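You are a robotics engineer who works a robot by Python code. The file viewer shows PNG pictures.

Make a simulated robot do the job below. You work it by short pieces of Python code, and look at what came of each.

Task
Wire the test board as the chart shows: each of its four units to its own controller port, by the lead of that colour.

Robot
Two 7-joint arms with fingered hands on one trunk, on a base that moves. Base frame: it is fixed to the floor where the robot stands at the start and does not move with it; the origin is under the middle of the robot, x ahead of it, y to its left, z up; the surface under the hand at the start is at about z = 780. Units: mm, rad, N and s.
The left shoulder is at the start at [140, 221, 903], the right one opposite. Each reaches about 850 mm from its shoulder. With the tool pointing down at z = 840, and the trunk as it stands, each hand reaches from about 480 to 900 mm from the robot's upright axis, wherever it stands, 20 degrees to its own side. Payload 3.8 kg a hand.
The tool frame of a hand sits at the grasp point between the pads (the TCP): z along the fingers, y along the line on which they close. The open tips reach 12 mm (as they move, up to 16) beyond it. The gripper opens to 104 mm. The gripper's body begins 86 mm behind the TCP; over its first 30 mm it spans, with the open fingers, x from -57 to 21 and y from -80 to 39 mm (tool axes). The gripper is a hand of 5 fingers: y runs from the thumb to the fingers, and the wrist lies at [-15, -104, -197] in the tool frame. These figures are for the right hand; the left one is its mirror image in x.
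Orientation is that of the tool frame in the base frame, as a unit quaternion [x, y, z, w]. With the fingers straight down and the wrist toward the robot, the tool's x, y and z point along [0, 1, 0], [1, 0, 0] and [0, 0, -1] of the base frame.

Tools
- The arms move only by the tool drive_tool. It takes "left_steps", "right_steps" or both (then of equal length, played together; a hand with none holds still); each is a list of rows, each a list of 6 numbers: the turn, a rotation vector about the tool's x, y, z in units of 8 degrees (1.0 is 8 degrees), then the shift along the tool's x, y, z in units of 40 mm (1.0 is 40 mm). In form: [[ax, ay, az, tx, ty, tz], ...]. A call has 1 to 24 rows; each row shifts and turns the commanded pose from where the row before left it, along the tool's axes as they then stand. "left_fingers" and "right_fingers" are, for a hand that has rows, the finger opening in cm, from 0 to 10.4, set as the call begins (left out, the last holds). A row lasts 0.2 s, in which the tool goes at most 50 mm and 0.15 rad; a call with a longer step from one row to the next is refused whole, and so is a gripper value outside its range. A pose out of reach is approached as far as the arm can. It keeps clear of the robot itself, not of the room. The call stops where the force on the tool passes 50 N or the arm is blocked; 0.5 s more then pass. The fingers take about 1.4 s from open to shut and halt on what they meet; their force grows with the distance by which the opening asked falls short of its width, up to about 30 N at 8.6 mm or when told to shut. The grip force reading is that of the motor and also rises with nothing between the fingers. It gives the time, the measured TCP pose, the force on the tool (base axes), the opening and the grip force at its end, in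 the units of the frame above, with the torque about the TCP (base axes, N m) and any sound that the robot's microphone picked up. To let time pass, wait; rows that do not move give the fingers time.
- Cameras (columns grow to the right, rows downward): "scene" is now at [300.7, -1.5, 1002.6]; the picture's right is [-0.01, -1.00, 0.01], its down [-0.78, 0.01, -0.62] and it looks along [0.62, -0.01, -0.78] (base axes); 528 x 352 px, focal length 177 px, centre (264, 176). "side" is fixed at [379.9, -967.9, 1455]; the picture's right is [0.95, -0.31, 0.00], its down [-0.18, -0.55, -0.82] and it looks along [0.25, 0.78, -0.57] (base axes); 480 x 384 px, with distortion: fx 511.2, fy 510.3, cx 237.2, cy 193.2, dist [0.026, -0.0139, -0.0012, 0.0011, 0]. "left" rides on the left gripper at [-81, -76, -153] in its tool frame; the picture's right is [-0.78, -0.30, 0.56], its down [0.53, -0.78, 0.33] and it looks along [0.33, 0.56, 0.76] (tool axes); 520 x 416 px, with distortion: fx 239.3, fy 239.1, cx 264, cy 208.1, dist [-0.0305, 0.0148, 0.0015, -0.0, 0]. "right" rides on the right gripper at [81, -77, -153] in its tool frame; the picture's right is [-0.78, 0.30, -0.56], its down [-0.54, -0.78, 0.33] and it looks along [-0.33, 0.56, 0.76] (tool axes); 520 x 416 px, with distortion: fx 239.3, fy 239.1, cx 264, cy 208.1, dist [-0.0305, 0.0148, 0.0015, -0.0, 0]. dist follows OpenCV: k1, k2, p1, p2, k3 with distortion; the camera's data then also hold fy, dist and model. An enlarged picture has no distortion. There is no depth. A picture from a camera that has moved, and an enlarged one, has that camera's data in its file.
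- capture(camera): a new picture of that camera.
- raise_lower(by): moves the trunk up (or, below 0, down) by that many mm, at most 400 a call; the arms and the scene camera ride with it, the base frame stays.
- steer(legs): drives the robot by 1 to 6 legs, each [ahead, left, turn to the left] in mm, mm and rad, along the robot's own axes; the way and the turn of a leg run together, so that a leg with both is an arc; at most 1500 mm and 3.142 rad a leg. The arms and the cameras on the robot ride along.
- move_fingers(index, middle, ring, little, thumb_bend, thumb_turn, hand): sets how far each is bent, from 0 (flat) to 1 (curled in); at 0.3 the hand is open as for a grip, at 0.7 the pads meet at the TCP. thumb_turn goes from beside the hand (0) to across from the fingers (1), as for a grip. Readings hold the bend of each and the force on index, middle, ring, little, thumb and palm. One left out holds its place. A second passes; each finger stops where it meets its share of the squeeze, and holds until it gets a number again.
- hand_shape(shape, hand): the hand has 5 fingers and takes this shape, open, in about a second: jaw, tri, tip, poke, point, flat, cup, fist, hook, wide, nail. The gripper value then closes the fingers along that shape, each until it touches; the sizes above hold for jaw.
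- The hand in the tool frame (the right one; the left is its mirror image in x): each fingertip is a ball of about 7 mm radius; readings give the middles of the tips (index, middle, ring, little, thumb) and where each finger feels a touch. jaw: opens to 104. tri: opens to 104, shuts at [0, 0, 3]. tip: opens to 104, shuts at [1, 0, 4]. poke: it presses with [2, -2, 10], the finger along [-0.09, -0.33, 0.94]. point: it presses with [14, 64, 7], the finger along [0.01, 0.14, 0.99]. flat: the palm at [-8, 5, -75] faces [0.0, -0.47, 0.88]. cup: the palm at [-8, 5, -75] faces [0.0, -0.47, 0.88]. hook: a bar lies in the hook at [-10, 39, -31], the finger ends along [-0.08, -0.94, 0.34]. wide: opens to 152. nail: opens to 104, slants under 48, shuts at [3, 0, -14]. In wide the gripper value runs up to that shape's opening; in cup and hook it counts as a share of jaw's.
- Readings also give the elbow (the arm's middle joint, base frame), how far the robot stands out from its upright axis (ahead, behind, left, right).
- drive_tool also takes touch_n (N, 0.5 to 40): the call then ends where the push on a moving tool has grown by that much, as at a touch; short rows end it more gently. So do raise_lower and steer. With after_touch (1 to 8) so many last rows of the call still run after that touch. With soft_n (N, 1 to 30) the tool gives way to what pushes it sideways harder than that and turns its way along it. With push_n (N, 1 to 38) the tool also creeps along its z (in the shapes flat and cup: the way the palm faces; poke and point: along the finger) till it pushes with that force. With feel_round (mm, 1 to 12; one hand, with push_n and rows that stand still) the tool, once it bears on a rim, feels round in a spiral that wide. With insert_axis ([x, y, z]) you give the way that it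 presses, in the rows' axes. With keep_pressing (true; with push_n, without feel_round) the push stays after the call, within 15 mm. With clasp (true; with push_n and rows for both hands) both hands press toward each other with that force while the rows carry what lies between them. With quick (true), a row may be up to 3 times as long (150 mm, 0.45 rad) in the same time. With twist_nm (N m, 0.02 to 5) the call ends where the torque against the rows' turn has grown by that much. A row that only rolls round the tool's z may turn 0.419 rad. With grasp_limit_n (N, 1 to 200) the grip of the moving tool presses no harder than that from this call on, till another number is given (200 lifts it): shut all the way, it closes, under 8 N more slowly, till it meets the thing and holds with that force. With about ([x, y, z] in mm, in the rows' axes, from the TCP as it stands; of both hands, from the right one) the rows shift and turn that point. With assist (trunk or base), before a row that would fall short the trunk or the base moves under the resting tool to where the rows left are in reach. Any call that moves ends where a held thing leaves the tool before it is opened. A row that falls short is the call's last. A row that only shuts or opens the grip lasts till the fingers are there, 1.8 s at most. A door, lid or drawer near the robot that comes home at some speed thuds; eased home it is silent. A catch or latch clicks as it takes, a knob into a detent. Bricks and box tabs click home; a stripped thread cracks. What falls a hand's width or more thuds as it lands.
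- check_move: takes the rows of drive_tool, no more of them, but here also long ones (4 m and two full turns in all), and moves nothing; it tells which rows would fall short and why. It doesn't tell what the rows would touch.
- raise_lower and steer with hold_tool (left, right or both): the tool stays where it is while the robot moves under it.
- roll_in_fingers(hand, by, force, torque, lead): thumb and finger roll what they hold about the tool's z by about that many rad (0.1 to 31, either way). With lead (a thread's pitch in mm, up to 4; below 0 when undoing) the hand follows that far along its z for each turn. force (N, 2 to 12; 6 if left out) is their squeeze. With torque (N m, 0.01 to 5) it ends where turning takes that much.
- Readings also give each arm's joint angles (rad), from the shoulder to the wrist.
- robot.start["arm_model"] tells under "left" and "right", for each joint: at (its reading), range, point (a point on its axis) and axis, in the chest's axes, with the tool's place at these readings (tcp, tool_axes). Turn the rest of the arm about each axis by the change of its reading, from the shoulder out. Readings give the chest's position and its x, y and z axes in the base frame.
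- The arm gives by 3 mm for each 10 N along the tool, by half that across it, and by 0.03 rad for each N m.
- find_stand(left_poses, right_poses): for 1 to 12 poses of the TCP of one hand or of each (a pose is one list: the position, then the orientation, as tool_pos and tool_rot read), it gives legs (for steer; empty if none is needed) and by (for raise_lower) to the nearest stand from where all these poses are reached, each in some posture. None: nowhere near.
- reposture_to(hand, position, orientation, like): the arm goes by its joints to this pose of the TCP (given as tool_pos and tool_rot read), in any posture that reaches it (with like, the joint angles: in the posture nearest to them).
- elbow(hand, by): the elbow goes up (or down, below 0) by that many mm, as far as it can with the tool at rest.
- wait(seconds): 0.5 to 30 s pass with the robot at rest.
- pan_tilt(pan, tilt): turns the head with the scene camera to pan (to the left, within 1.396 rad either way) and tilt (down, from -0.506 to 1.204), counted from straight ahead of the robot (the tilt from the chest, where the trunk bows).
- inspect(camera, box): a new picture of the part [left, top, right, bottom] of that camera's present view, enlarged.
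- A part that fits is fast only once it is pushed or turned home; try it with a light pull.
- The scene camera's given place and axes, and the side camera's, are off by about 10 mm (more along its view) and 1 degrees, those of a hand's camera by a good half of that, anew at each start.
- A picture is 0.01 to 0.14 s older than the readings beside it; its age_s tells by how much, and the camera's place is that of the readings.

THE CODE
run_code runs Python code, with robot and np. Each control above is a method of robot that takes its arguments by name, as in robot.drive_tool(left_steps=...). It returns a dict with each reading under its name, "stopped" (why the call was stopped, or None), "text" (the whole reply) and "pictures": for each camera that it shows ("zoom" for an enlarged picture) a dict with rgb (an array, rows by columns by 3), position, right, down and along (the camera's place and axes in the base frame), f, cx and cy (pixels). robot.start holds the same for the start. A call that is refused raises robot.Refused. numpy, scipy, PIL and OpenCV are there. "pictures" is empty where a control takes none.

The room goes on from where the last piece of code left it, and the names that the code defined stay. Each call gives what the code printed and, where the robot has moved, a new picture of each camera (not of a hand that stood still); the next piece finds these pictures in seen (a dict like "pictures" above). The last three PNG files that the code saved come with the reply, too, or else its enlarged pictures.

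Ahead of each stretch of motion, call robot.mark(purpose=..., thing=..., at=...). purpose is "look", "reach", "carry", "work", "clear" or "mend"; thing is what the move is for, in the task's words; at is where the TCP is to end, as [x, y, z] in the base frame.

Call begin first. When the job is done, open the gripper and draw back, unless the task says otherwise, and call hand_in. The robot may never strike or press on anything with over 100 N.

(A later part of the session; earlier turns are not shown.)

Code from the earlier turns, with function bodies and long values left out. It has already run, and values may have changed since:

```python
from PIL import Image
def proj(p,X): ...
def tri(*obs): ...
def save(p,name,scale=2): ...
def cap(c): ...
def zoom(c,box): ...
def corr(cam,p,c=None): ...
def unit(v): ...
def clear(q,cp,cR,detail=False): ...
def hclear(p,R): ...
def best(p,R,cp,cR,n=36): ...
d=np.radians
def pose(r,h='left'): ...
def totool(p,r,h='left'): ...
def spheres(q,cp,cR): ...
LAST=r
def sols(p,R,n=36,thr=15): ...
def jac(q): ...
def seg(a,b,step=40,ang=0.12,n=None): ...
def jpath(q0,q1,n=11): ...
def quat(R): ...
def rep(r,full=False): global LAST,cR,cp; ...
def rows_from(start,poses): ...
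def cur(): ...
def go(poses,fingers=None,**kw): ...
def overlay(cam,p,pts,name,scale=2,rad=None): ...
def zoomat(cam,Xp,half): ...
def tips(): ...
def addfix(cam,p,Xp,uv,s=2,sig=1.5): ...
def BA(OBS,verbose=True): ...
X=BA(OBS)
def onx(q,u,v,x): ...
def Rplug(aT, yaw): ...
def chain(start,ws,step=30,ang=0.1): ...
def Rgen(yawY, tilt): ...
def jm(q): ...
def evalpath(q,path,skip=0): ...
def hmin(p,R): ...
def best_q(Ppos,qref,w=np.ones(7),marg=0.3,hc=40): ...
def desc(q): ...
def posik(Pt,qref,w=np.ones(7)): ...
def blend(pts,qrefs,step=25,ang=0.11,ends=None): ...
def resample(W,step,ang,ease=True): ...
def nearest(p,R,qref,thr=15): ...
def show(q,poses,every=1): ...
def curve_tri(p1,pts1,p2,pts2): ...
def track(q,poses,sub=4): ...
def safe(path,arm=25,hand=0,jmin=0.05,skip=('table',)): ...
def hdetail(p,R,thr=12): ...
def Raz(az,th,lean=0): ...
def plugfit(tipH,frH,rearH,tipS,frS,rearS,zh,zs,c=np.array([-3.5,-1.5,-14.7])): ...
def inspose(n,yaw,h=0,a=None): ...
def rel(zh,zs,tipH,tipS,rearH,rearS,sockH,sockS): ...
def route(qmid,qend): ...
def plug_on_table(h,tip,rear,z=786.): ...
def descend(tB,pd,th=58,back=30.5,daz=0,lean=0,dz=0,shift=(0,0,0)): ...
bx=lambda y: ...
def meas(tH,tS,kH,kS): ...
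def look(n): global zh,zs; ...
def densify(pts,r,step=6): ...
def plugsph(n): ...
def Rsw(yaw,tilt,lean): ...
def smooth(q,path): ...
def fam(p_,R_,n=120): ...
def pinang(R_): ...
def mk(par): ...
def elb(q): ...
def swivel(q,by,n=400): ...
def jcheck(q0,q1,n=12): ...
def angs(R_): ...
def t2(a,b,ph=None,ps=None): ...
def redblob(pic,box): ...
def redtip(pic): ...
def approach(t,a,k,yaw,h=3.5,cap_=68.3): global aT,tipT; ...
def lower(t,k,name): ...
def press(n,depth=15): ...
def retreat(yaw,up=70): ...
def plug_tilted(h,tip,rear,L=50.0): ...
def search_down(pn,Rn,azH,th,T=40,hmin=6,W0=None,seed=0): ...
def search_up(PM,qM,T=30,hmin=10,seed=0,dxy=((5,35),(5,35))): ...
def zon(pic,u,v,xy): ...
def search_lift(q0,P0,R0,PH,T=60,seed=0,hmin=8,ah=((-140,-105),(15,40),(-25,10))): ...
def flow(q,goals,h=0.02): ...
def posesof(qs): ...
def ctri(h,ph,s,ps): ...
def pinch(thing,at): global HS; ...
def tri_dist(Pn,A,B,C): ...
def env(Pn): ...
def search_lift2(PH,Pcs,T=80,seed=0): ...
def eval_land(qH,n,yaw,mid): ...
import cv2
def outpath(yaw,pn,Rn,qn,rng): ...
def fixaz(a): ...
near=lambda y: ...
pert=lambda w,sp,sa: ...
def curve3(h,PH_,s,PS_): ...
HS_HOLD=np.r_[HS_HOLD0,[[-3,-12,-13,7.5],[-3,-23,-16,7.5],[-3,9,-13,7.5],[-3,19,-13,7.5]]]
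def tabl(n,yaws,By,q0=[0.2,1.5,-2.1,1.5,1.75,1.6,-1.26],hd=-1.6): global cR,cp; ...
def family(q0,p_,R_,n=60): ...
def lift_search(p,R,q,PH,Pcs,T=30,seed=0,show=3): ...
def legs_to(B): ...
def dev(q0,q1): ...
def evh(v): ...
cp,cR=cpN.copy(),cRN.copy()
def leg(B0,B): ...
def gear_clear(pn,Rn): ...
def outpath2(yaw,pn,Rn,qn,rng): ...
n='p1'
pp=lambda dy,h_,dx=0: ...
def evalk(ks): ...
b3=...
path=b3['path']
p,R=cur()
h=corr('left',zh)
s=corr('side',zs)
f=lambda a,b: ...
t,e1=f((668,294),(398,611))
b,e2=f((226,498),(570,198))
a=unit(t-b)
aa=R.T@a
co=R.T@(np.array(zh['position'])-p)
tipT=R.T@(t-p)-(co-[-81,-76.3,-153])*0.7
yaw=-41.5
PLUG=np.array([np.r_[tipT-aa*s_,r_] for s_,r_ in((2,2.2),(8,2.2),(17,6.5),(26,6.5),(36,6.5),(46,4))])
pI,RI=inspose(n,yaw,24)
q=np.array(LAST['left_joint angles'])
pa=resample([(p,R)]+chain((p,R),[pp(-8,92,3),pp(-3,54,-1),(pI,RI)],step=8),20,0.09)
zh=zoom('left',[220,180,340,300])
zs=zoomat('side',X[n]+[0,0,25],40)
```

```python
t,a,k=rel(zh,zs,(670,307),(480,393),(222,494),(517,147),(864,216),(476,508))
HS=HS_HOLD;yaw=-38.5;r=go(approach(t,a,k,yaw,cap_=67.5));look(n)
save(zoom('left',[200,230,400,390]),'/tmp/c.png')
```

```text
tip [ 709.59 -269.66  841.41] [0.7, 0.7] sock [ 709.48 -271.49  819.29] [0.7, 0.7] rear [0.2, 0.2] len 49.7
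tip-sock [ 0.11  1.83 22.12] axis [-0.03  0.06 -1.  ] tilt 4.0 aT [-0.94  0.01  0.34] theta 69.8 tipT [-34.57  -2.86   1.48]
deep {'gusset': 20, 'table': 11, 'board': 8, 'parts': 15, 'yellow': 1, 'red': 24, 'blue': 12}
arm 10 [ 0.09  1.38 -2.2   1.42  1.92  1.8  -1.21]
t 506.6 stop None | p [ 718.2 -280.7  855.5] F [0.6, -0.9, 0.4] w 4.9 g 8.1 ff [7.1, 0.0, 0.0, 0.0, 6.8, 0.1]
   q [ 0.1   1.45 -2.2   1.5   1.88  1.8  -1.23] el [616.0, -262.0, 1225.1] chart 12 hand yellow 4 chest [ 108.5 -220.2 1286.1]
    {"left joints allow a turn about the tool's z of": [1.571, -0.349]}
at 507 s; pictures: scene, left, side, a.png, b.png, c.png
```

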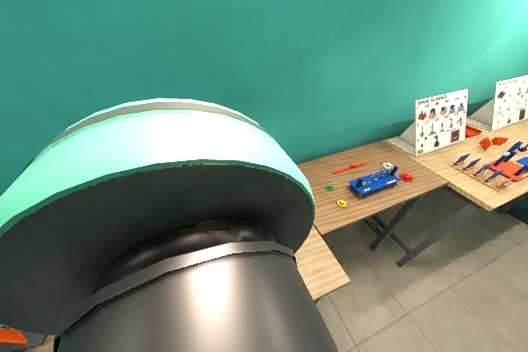

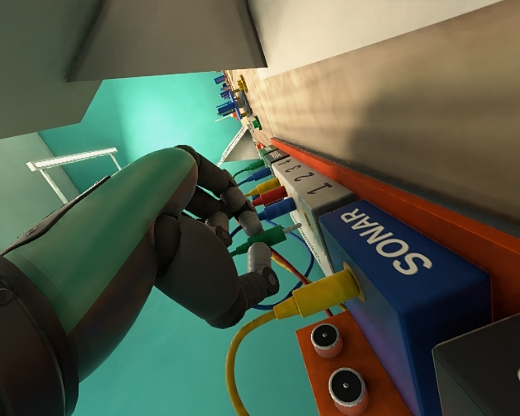

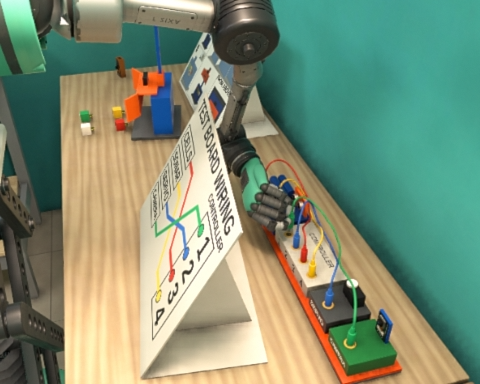

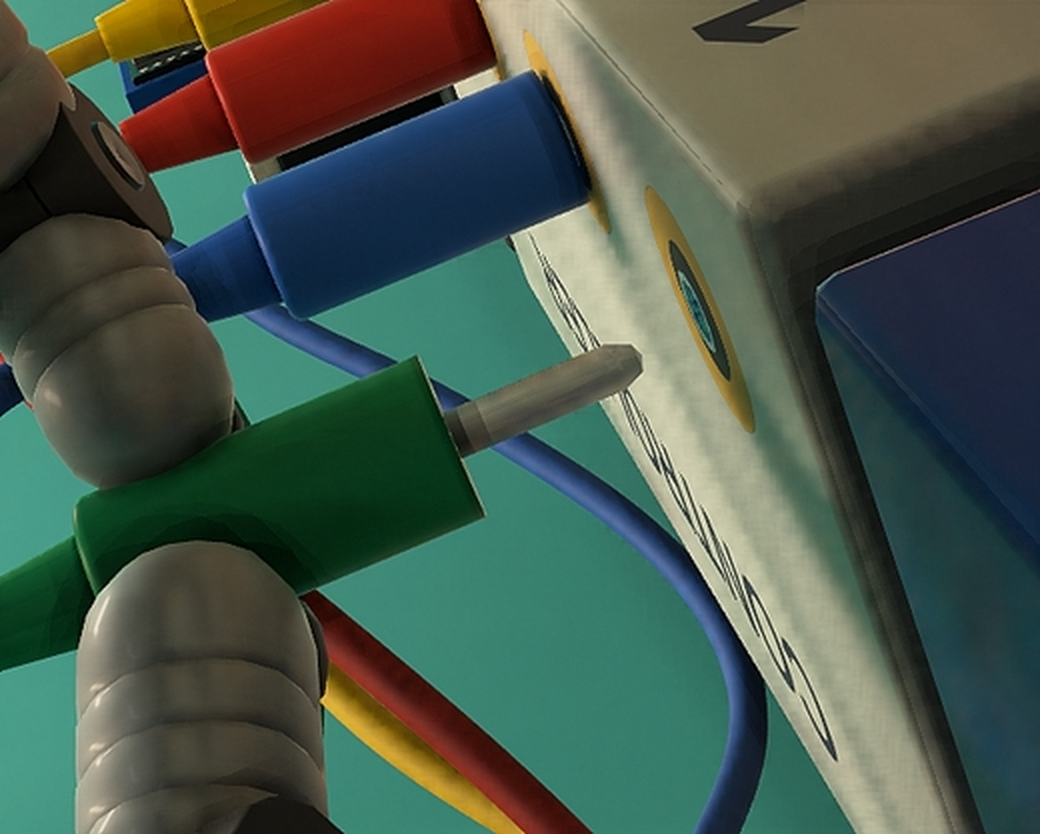

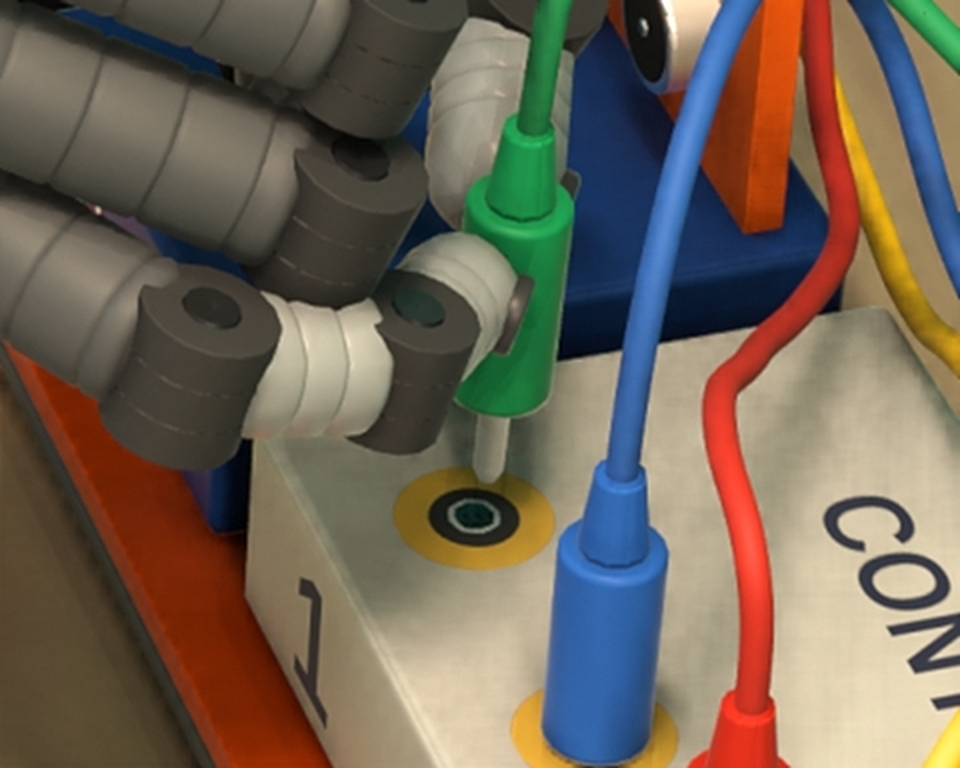

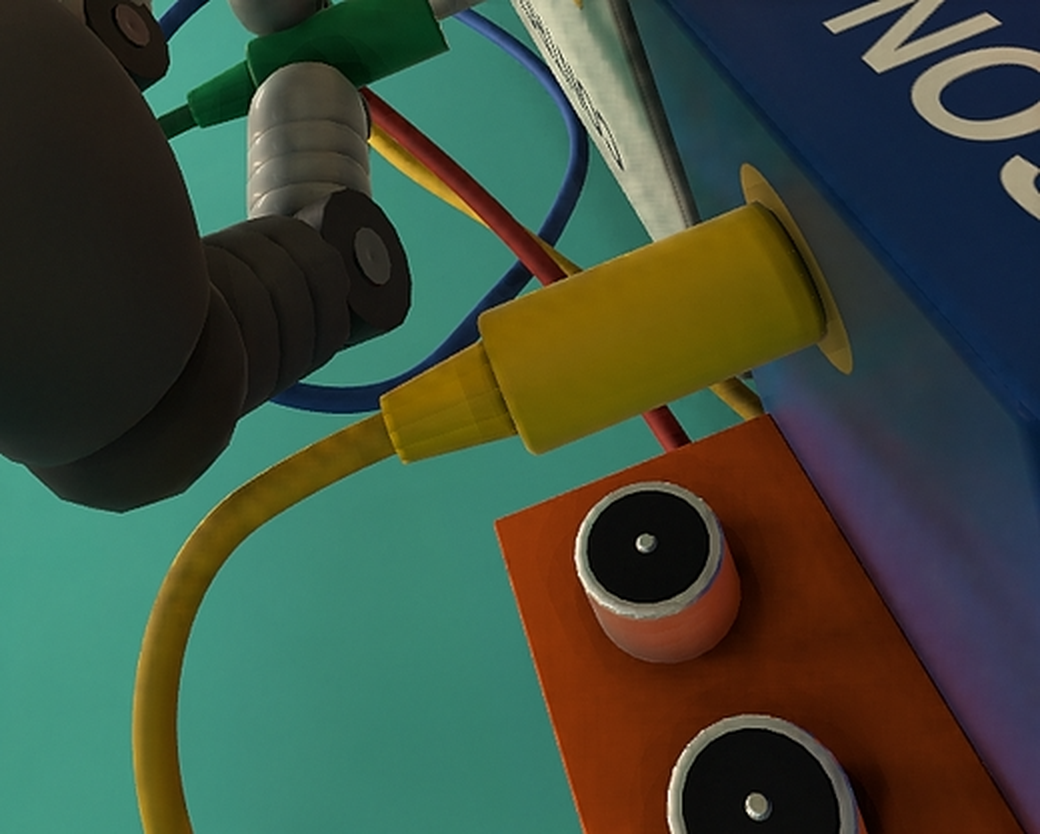

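```python
t,k=meas((642,361),(488,483),(699,309),(474,516))
r=lower(t,k,"green lead's second plug into port 1");look(n)
```

```text
[ 710.15 -272.62  824.8 ] [ 708.49 -272.72  820.2 ] tip-sock [1.65 0.1  4.6 ] [0.5, 0.5] [0.2, 0.2]
t 508.6 stop stopped in row 8 (left hand): the force on the tool changed by as much as was asked; the commanded pose now lies on the row's line, as far along as the tool got | p [ 714.  -280.7  847.6] F [-0.4, -1.5, 0.5] w 4.6 g 11.5 ff [9.6, 0.1, 0.1, 0.0, 8.3, 0.1]
   q [ 0.09  1.42 -2.19  1.47  1.89  1.81 -1.23] el [612.2, -259.8, 1215.7] chart 9 hand yellow 6 chest [ 108.1 -220.5 1286.1]
    {"left joints allow a turn about the tool's z of": [1.396, -3.142], 'stopped in row 8 (left hand)': "the force on the tool changed by as much as was asked; the commanded pose now lies on the row's line, as far along as the tool got"}
at 509 s; pictures: scene, left, side, a.png, b.png
```

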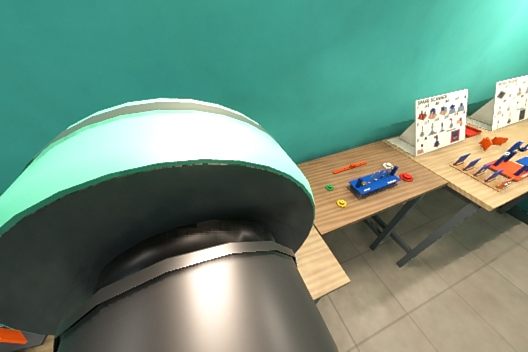

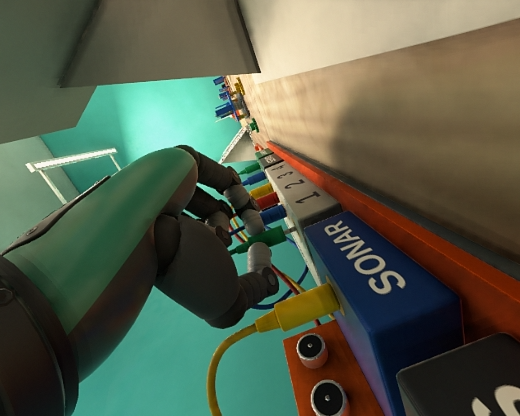

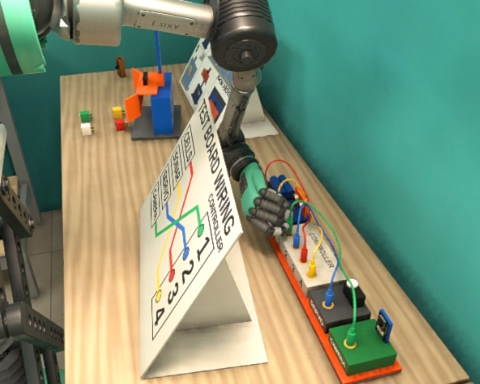

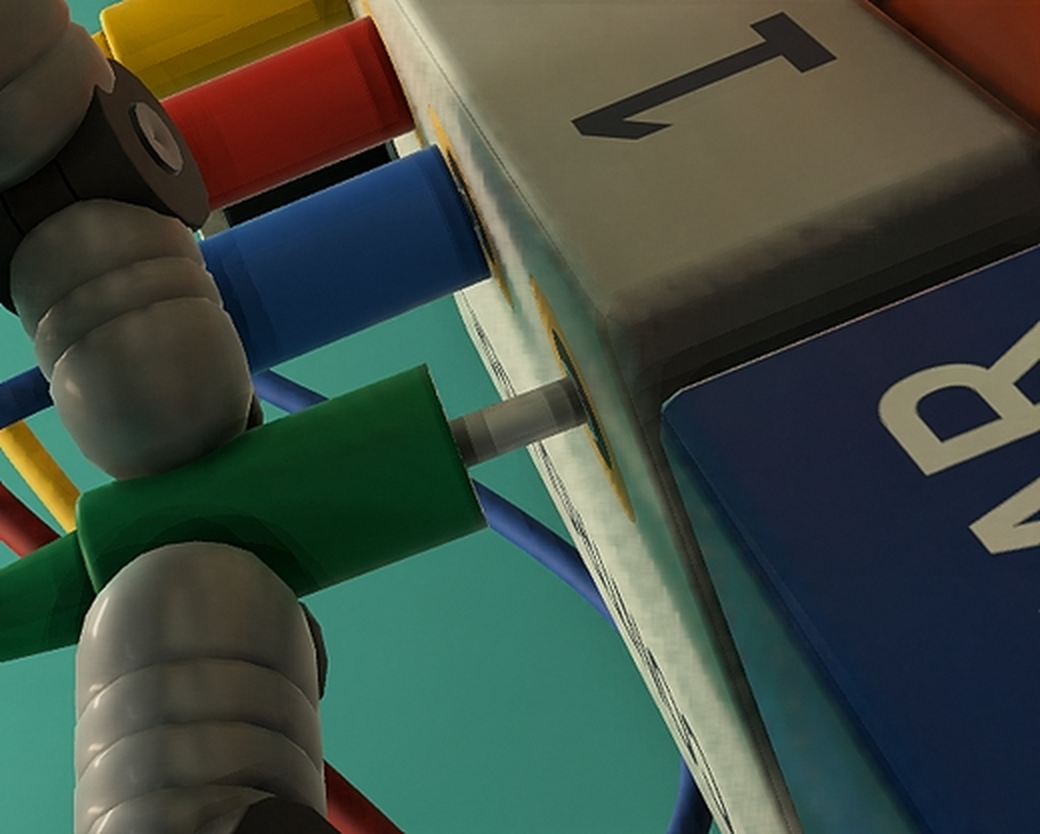

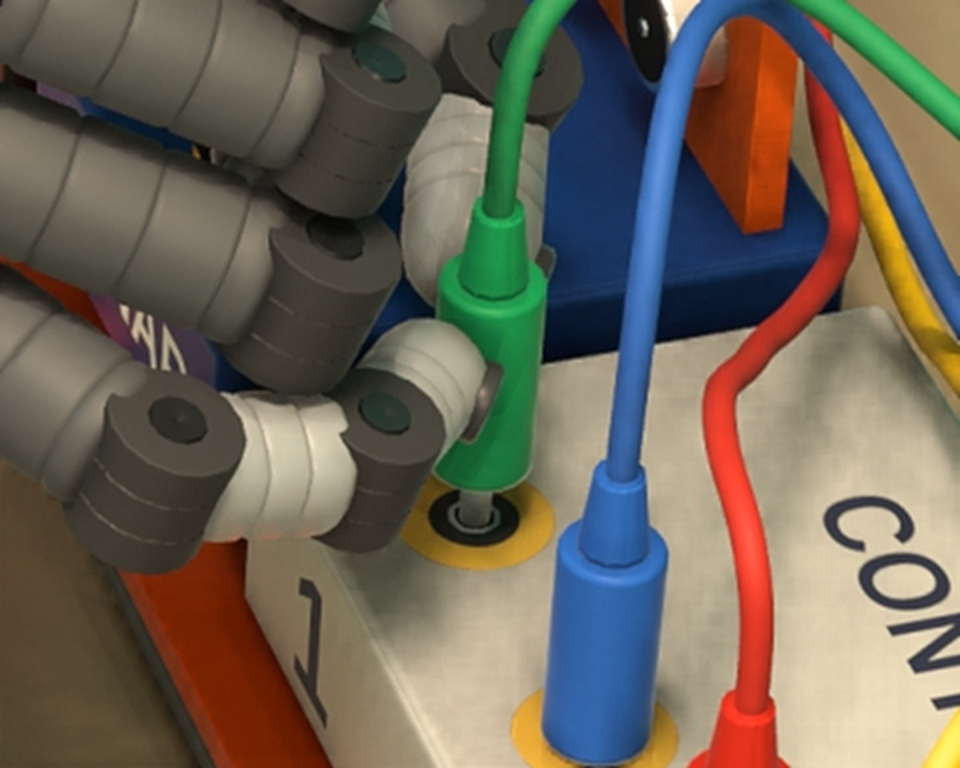

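```python
zpre=zoom('left',[275,195,305,219]);save(zpre,'/tmp/c.png')
p,R=cur();r=go([(p+[0,0,-16*i/6],R) for i in range(1,7)],touch_n=15);look(n)
```

```text
t 510.1 stop None | p [ 714.4 -280.4  834.5] F [0.1, -0.2, 9.6] w 4.5 g 17.3 ff [16.1, 0.0, 0.1, 0.1, 15.2, 0.0]
   q [ 0.07  1.37 -2.18  1.41  1.93  1.81 -1.22] el [610.2, -257.5, 1201.3] chart 9 hand yellow 2 chest [ 108.7 -217.6 1287.6]
    {"left joints allow a turn about the tool's z of": [1.396, -3.142], 'heard': 'snap'}
at 510 s; pictures: scene, left, side, c.png, a.png, b.png
```

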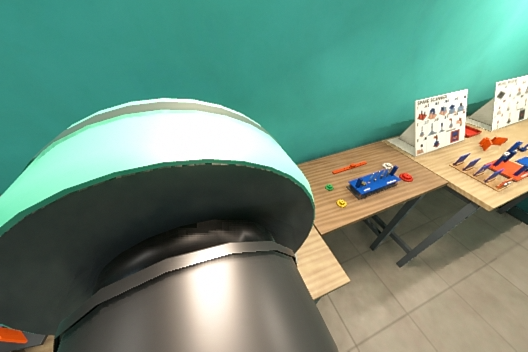

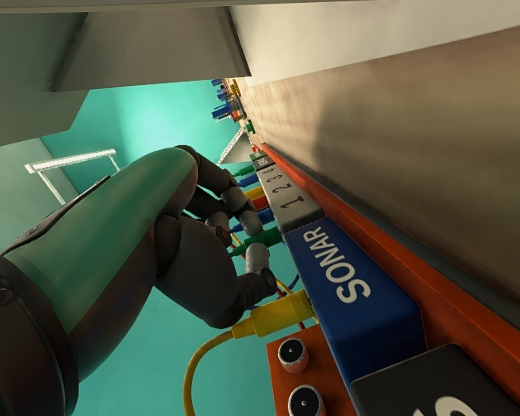

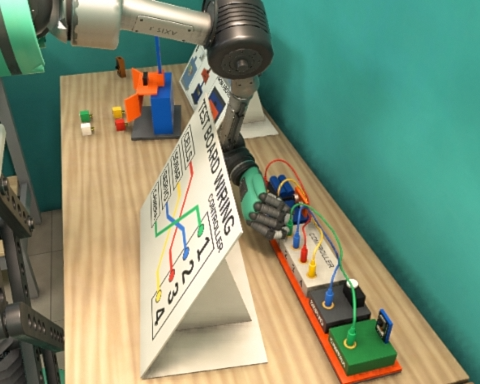

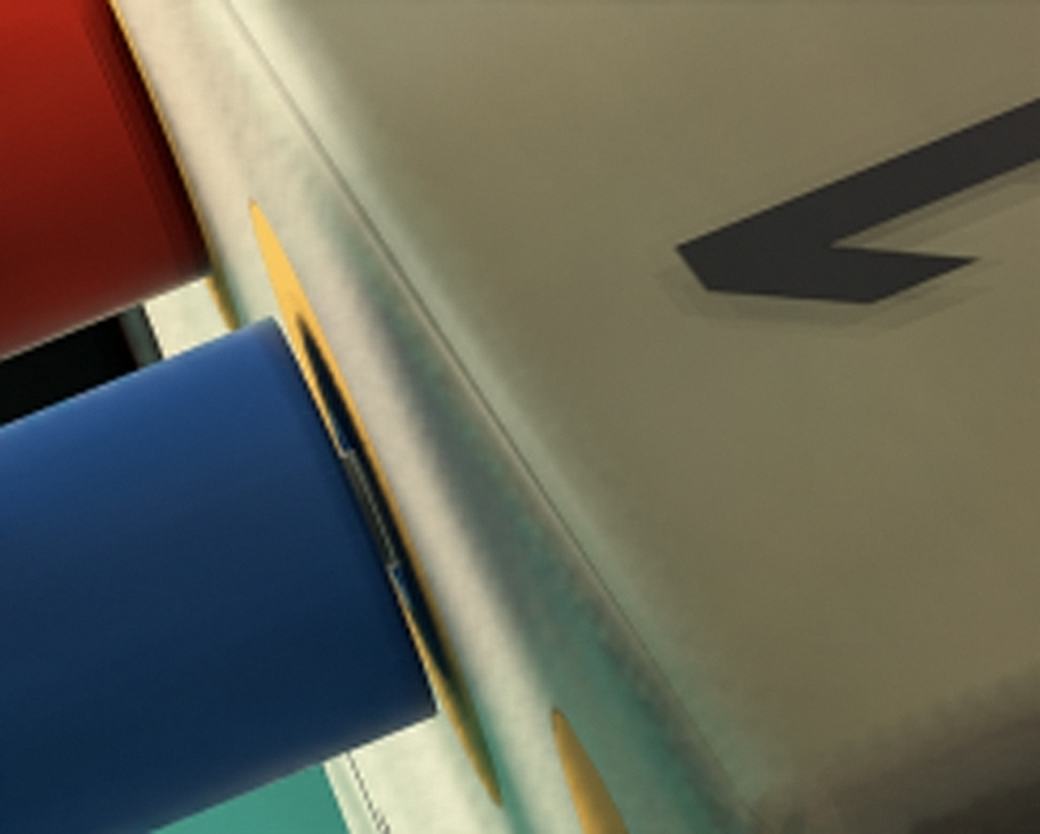

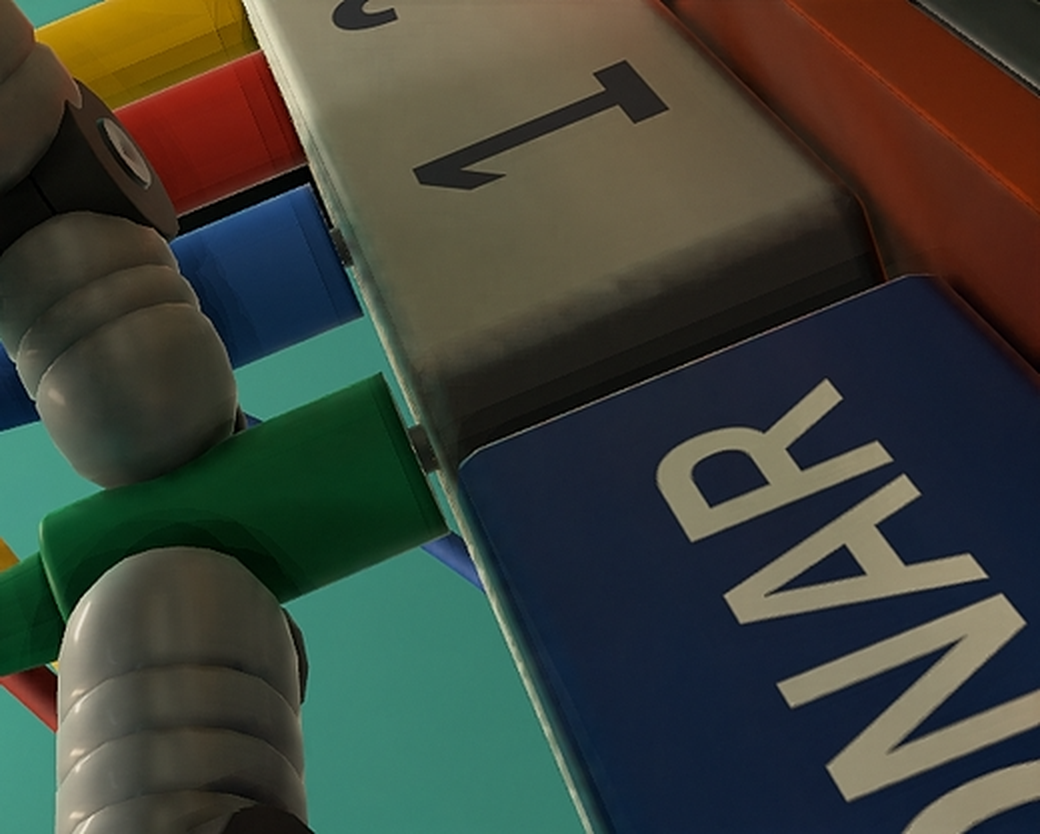

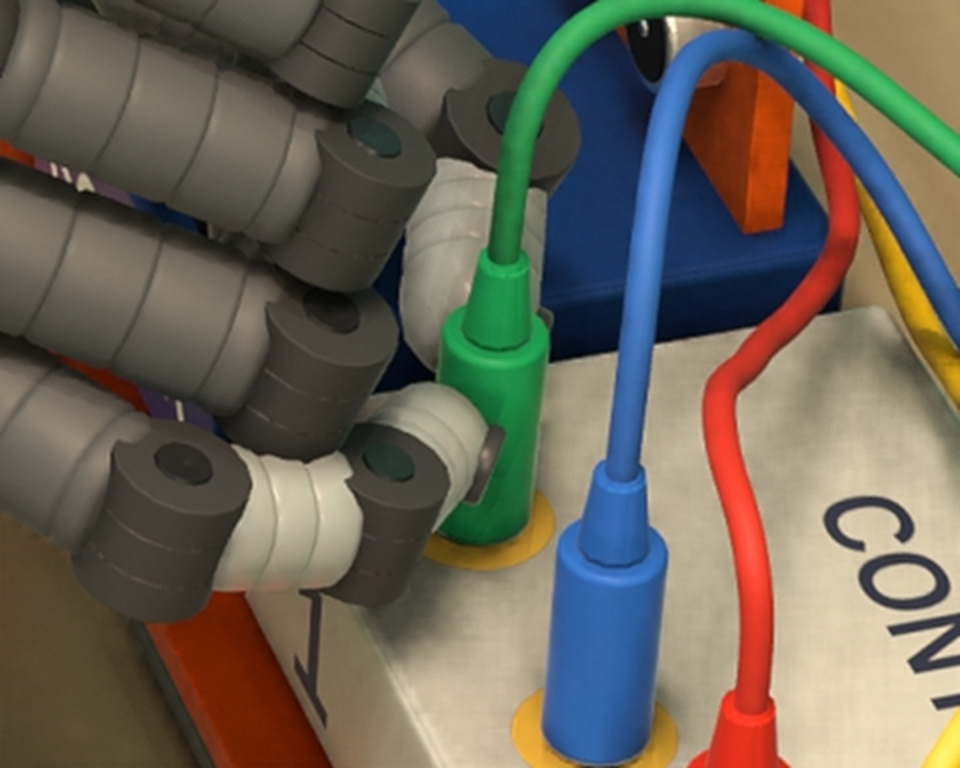

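```python
p,R=cur();print({k_:v for k_,v in hclear(p+[0,0,-2],R).items() if v<14})
zg1=zoom('left',[255,195,305,245]);save(zg1,'/tmp/c.png')
r=go([(p+[0,0,-1.2*i],R) for i in range(1,4)]+[(p+[0,0,-3.6],R)],touch_n=9);look(n)
```

```text
{'table': 6, 'board': 5, 'yellow': 1}
t 511.1 stop None | p [ 715.2 -279.8  833.4] F [0.0, 1.3, 15.5] w 4.6 g 17.4 ff [17.9, 0.0, 0.1, 0.0, 16.8, 0.0]
   q [ 0.07  1.36 -2.18  1.4   1.93  1.81 -1.21] el [611.0, -259.6, 1200.3] chart 9 hand yellow 1 chest [ 107.6 -219.1 1286.4]
    {"left joints allow a turn about the tool's z of": [1.396, -3.316]}
at 511 s; pictures: scene, side, c.png, a.png, b.png
```

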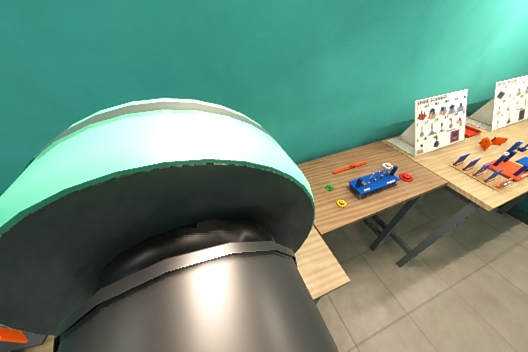

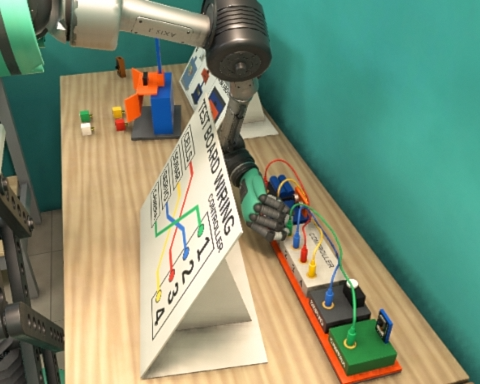

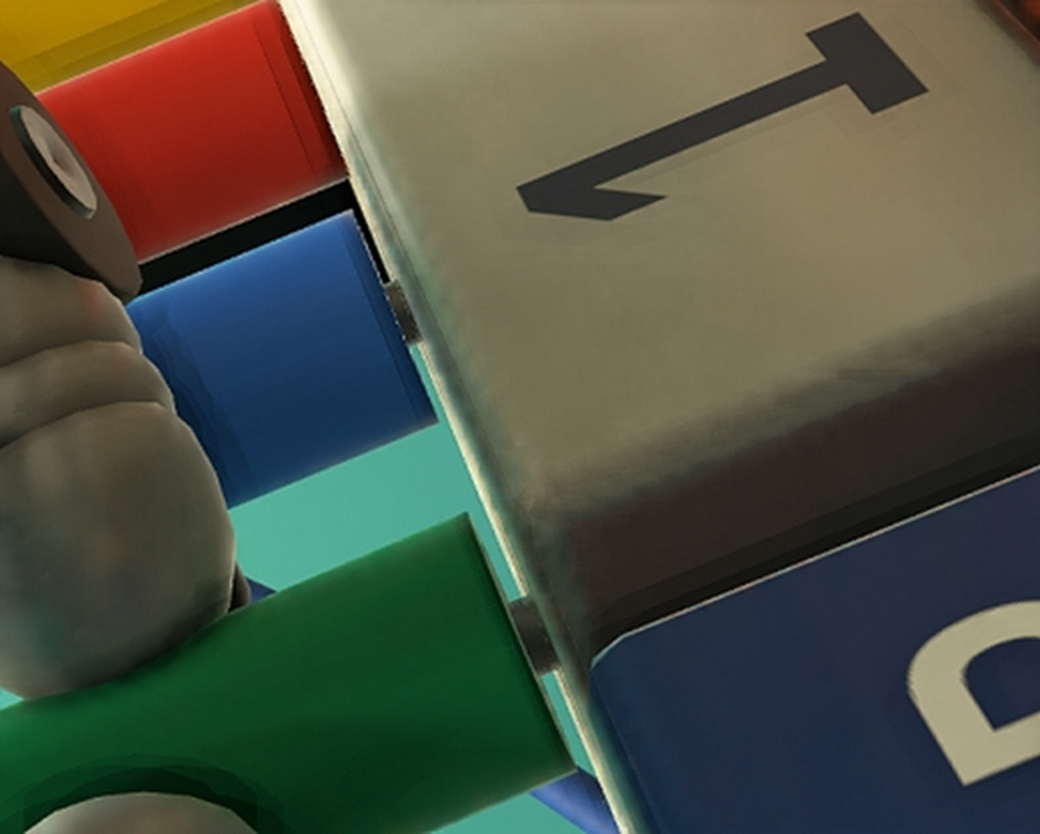

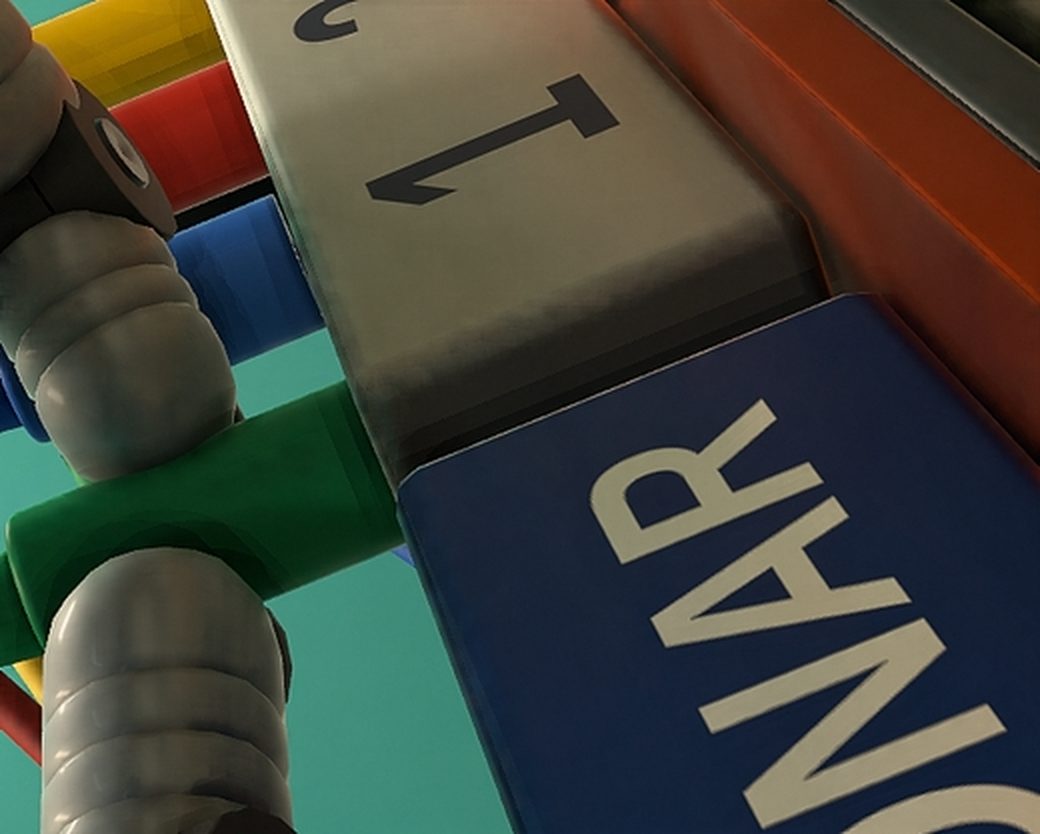

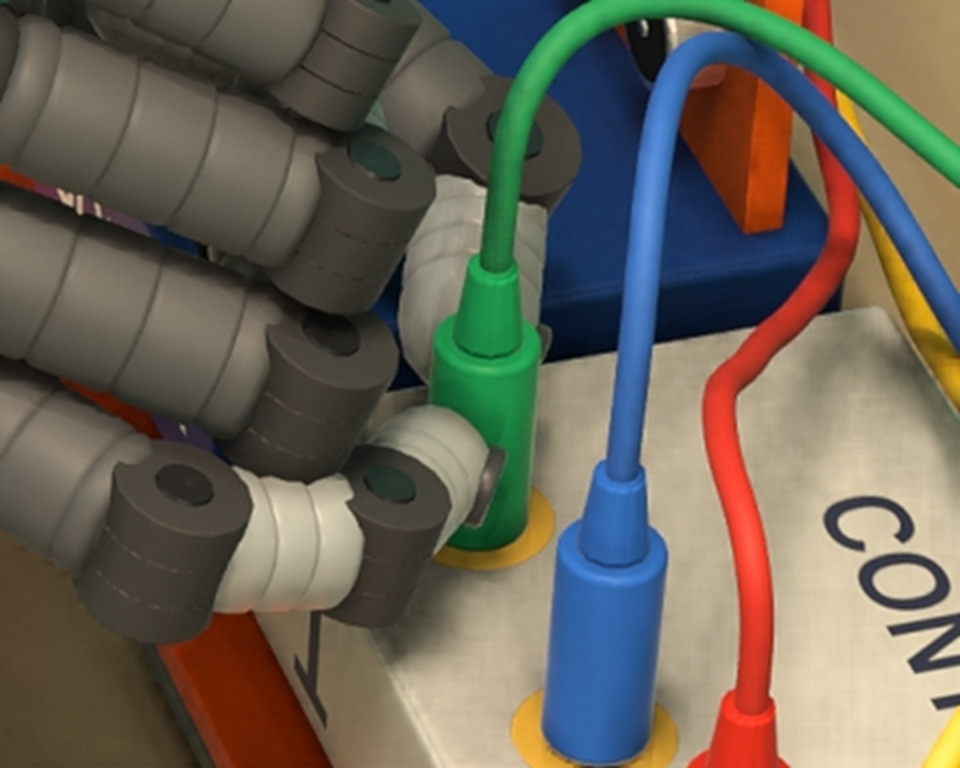

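```python
p,R=cur();up_=9.8
r=go([(p+[0,0,up_*i/3],R) for i in range(1,4)]+[(p+[0,0,up_],R)]*2)
full=cap('left');hc_=corr('left',full);print('cam z',hc_['position'])
ims=[]
for nm in ('SONAR','p1','p2','p3','p4','SERVO'):
    u=proj(hc_,X[nm]*[1,1,0]+[0,0,820]);dist=np.linalg.norm(X[nm]-hc_['position']);hw=max(12,14*239/dist);z_=zoom('left',[u[0]-hw*1.25,u[1]-hw,u[0]+hw*1.25,u[1]+hw]);ims.append(z_['rgb'])
Image.fromarray(np.vstack([np.hstack(ims[:3]),np.hstack(ims[3:])])).save('/tmp/a.png')
```

```text
t 512.2 stop None | p [ 715.5 -280.7  835.7] F [1.3, -1.0, -3.4] w 4.0 g 17.1 ff [14.8, 0.1, 0.0, 0.0, 16.0, 0.1]
   q [ 0.07  1.38 -2.18  1.43  1.92  1.8  -1.23] el [612.5, -261.9, 1206.9] chart 8 hand yellow 1 chest [ 108.9 -218.  1286.5]
    {"left joints allow a turn about the tool's z of": [1.396, -3.142]}
cam z [ 637.79 -117.14  822.16]
at 512 s; pictures: scene, right, left, side, a.png
```

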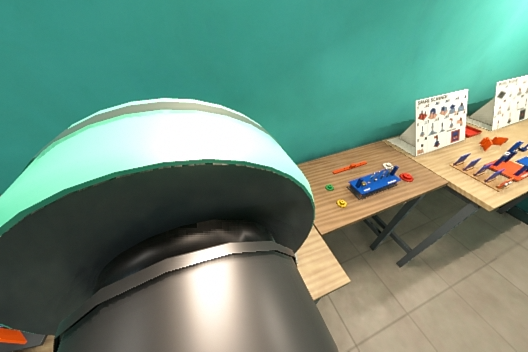

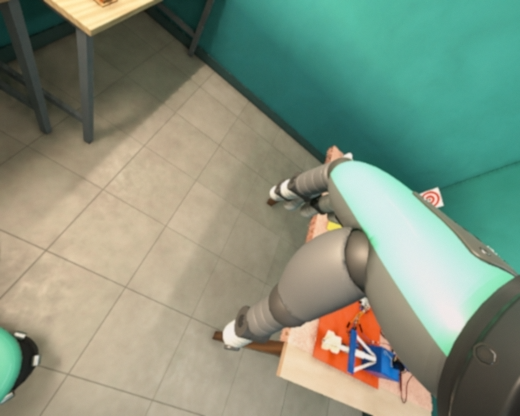

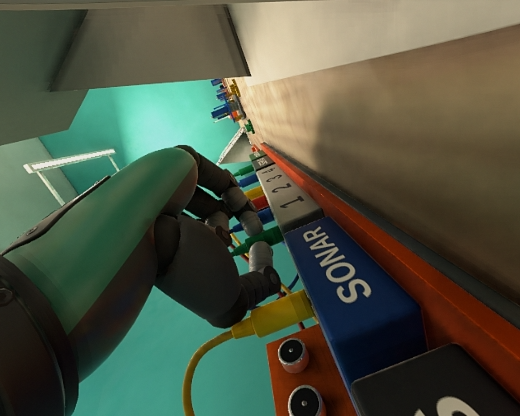

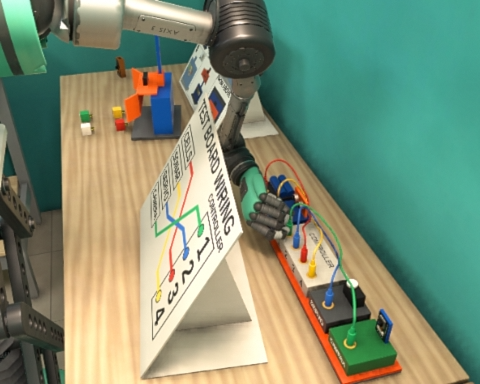

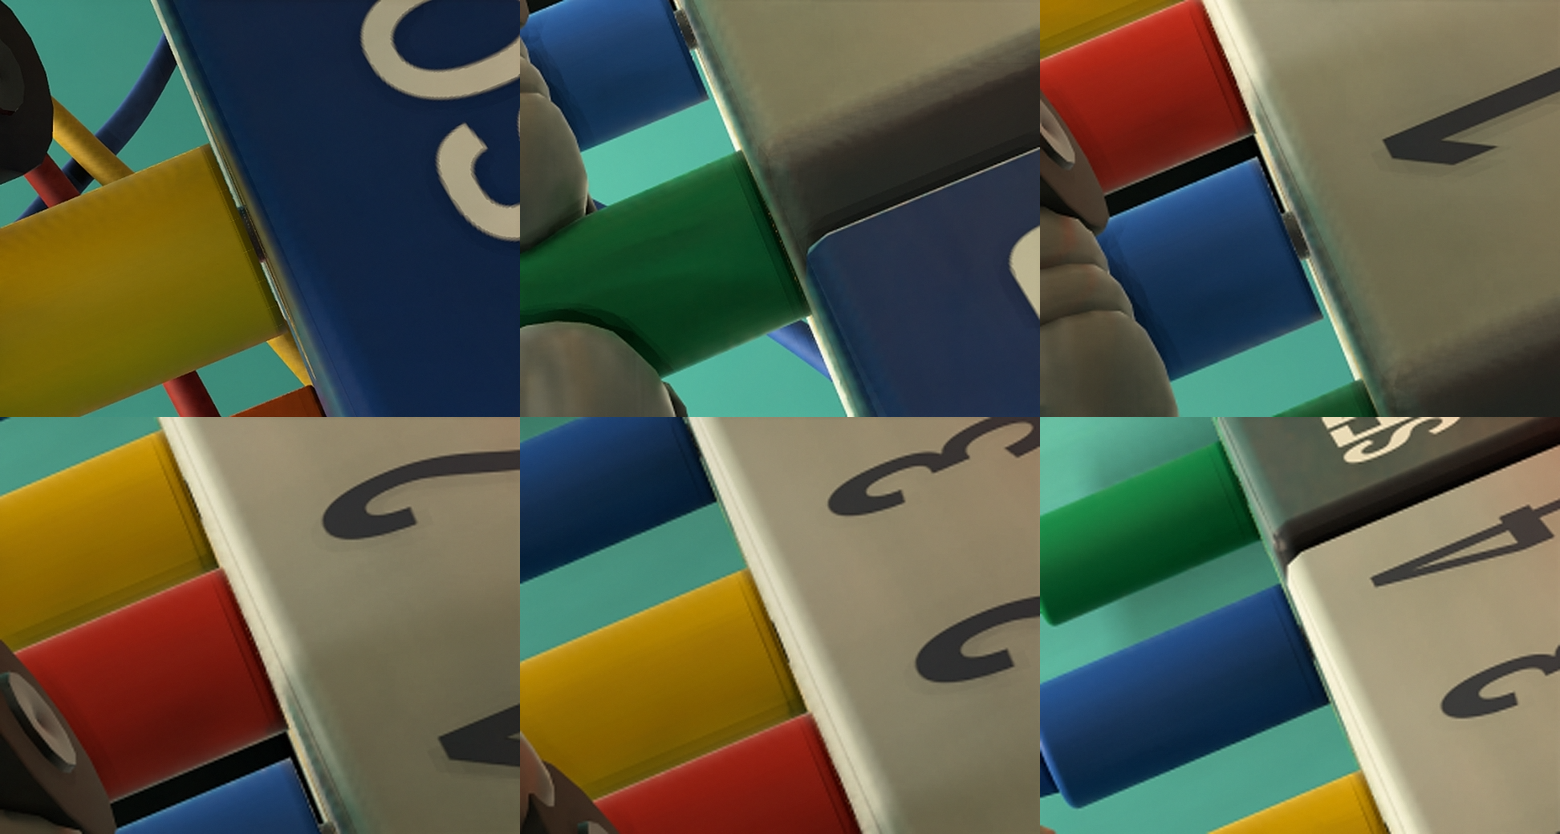

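```python
hg=corr('left',zg1);im=zg1['rgb'].astype(float)
from scipy.ndimage import map_coordinates
import matplotlib;matplotlib.use('Agg')
def rect(nm,half=9):
    c=X[nm]*[1,1,0]+[0,0,820];v=unit((c-hg['position'])*[1,1,0]);u=np.array([-v[1],v[0],0])
    A=np.arange(-half,half,0.04);Z=np.arange(5,-4,-0.04)
    P_=np.array([[proj(hg,c+u*a_+[0,0,z_]) for a_ in A[::15]] for z_ in Z[::15]])
    Pu=cv2.resize(P_[...,0].astype(np.float32),(len(A),len(Z)),interpolation=cv2.INTER_LINEAR);Pv=cv2.resize(P_[...,1].astype(np.float32),(len(A),len(Z)),interpolation=cv2.INTER_LINEAR)
    o=cv2.remap(zg1['rgb'],Pu,Pv,cv2.INTER_CUBIC);o=cv2.resize(o,None,fx=2,fy=2,interpolation=cv2.INTER_CUBIC)
    for i in range(0,o.shape[0],50): cv2.line(o,(0,i),(25,i),(255,255,255),1)
    return o
Image.fromarray(np.vstack([rect('p2'),rect('p1')])).save('/tmp/a.png')
```

```text
Traceback (most recent call last):
  File "code323", line 3, in <module>
    import matplotlib;matplotlib.use('Agg')
    ^^^^^^^^^^^^^^^^^
ModuleNotFoundError: No module named 'matplotlib'
at 512 s; pictures: none, as the robot has not moved
```

```python
def rect(pic,nm,half=9):
    hg=corr('left',pic);c=X[nm]*[1,1,0]+[0,0,820];v=unit((c-hg['position'])*[1,1,0]);u=np.array([-v[1],v[0],0])
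    A=np.linspace(-half,half,7);Z=np.linspace(4.5,-4.5,5)
    src=np.array([[(a_+half)*50,(4.5-z_)*50] for z_ in Z for a_ in A],np.float32);dst=np.array([proj(hg,c+u*a_+[0,0,z_]) for z_ in Z for a_ in A],np.float32)
    Hm,_=cv2.findHomography(src,dst);o=cv2.warpPerspective(pic['rgb'],Hm,(int(2*half*50),450),flags=cv2.INTER_CUBIC|cv2.WARP_INVERSE_MAP)
    for i in range(0,450,50): cv2.line(o,(0,i),(25,i),(255,255,255),1)
    return o
Image.fromarray(np.vstack([rect(zg1,'p2',11),rect(zg1,'p1',11)])).save('/tmp/a.png')
ims=[]
for nm in ('CELLS','SONAR','p2','p3','SERVO','CAMERA'):
    z_=zoomat('side',X[nm]+[0,0,12],14);ims.append(z_['rgb'])
Image.fromarray(np.vstack([np.hstack(ims[:3]),np.hstack(ims[3:])])).save('/tmp/b.png')
```

```text
at 512 s; pictures: a.png, b.png
```

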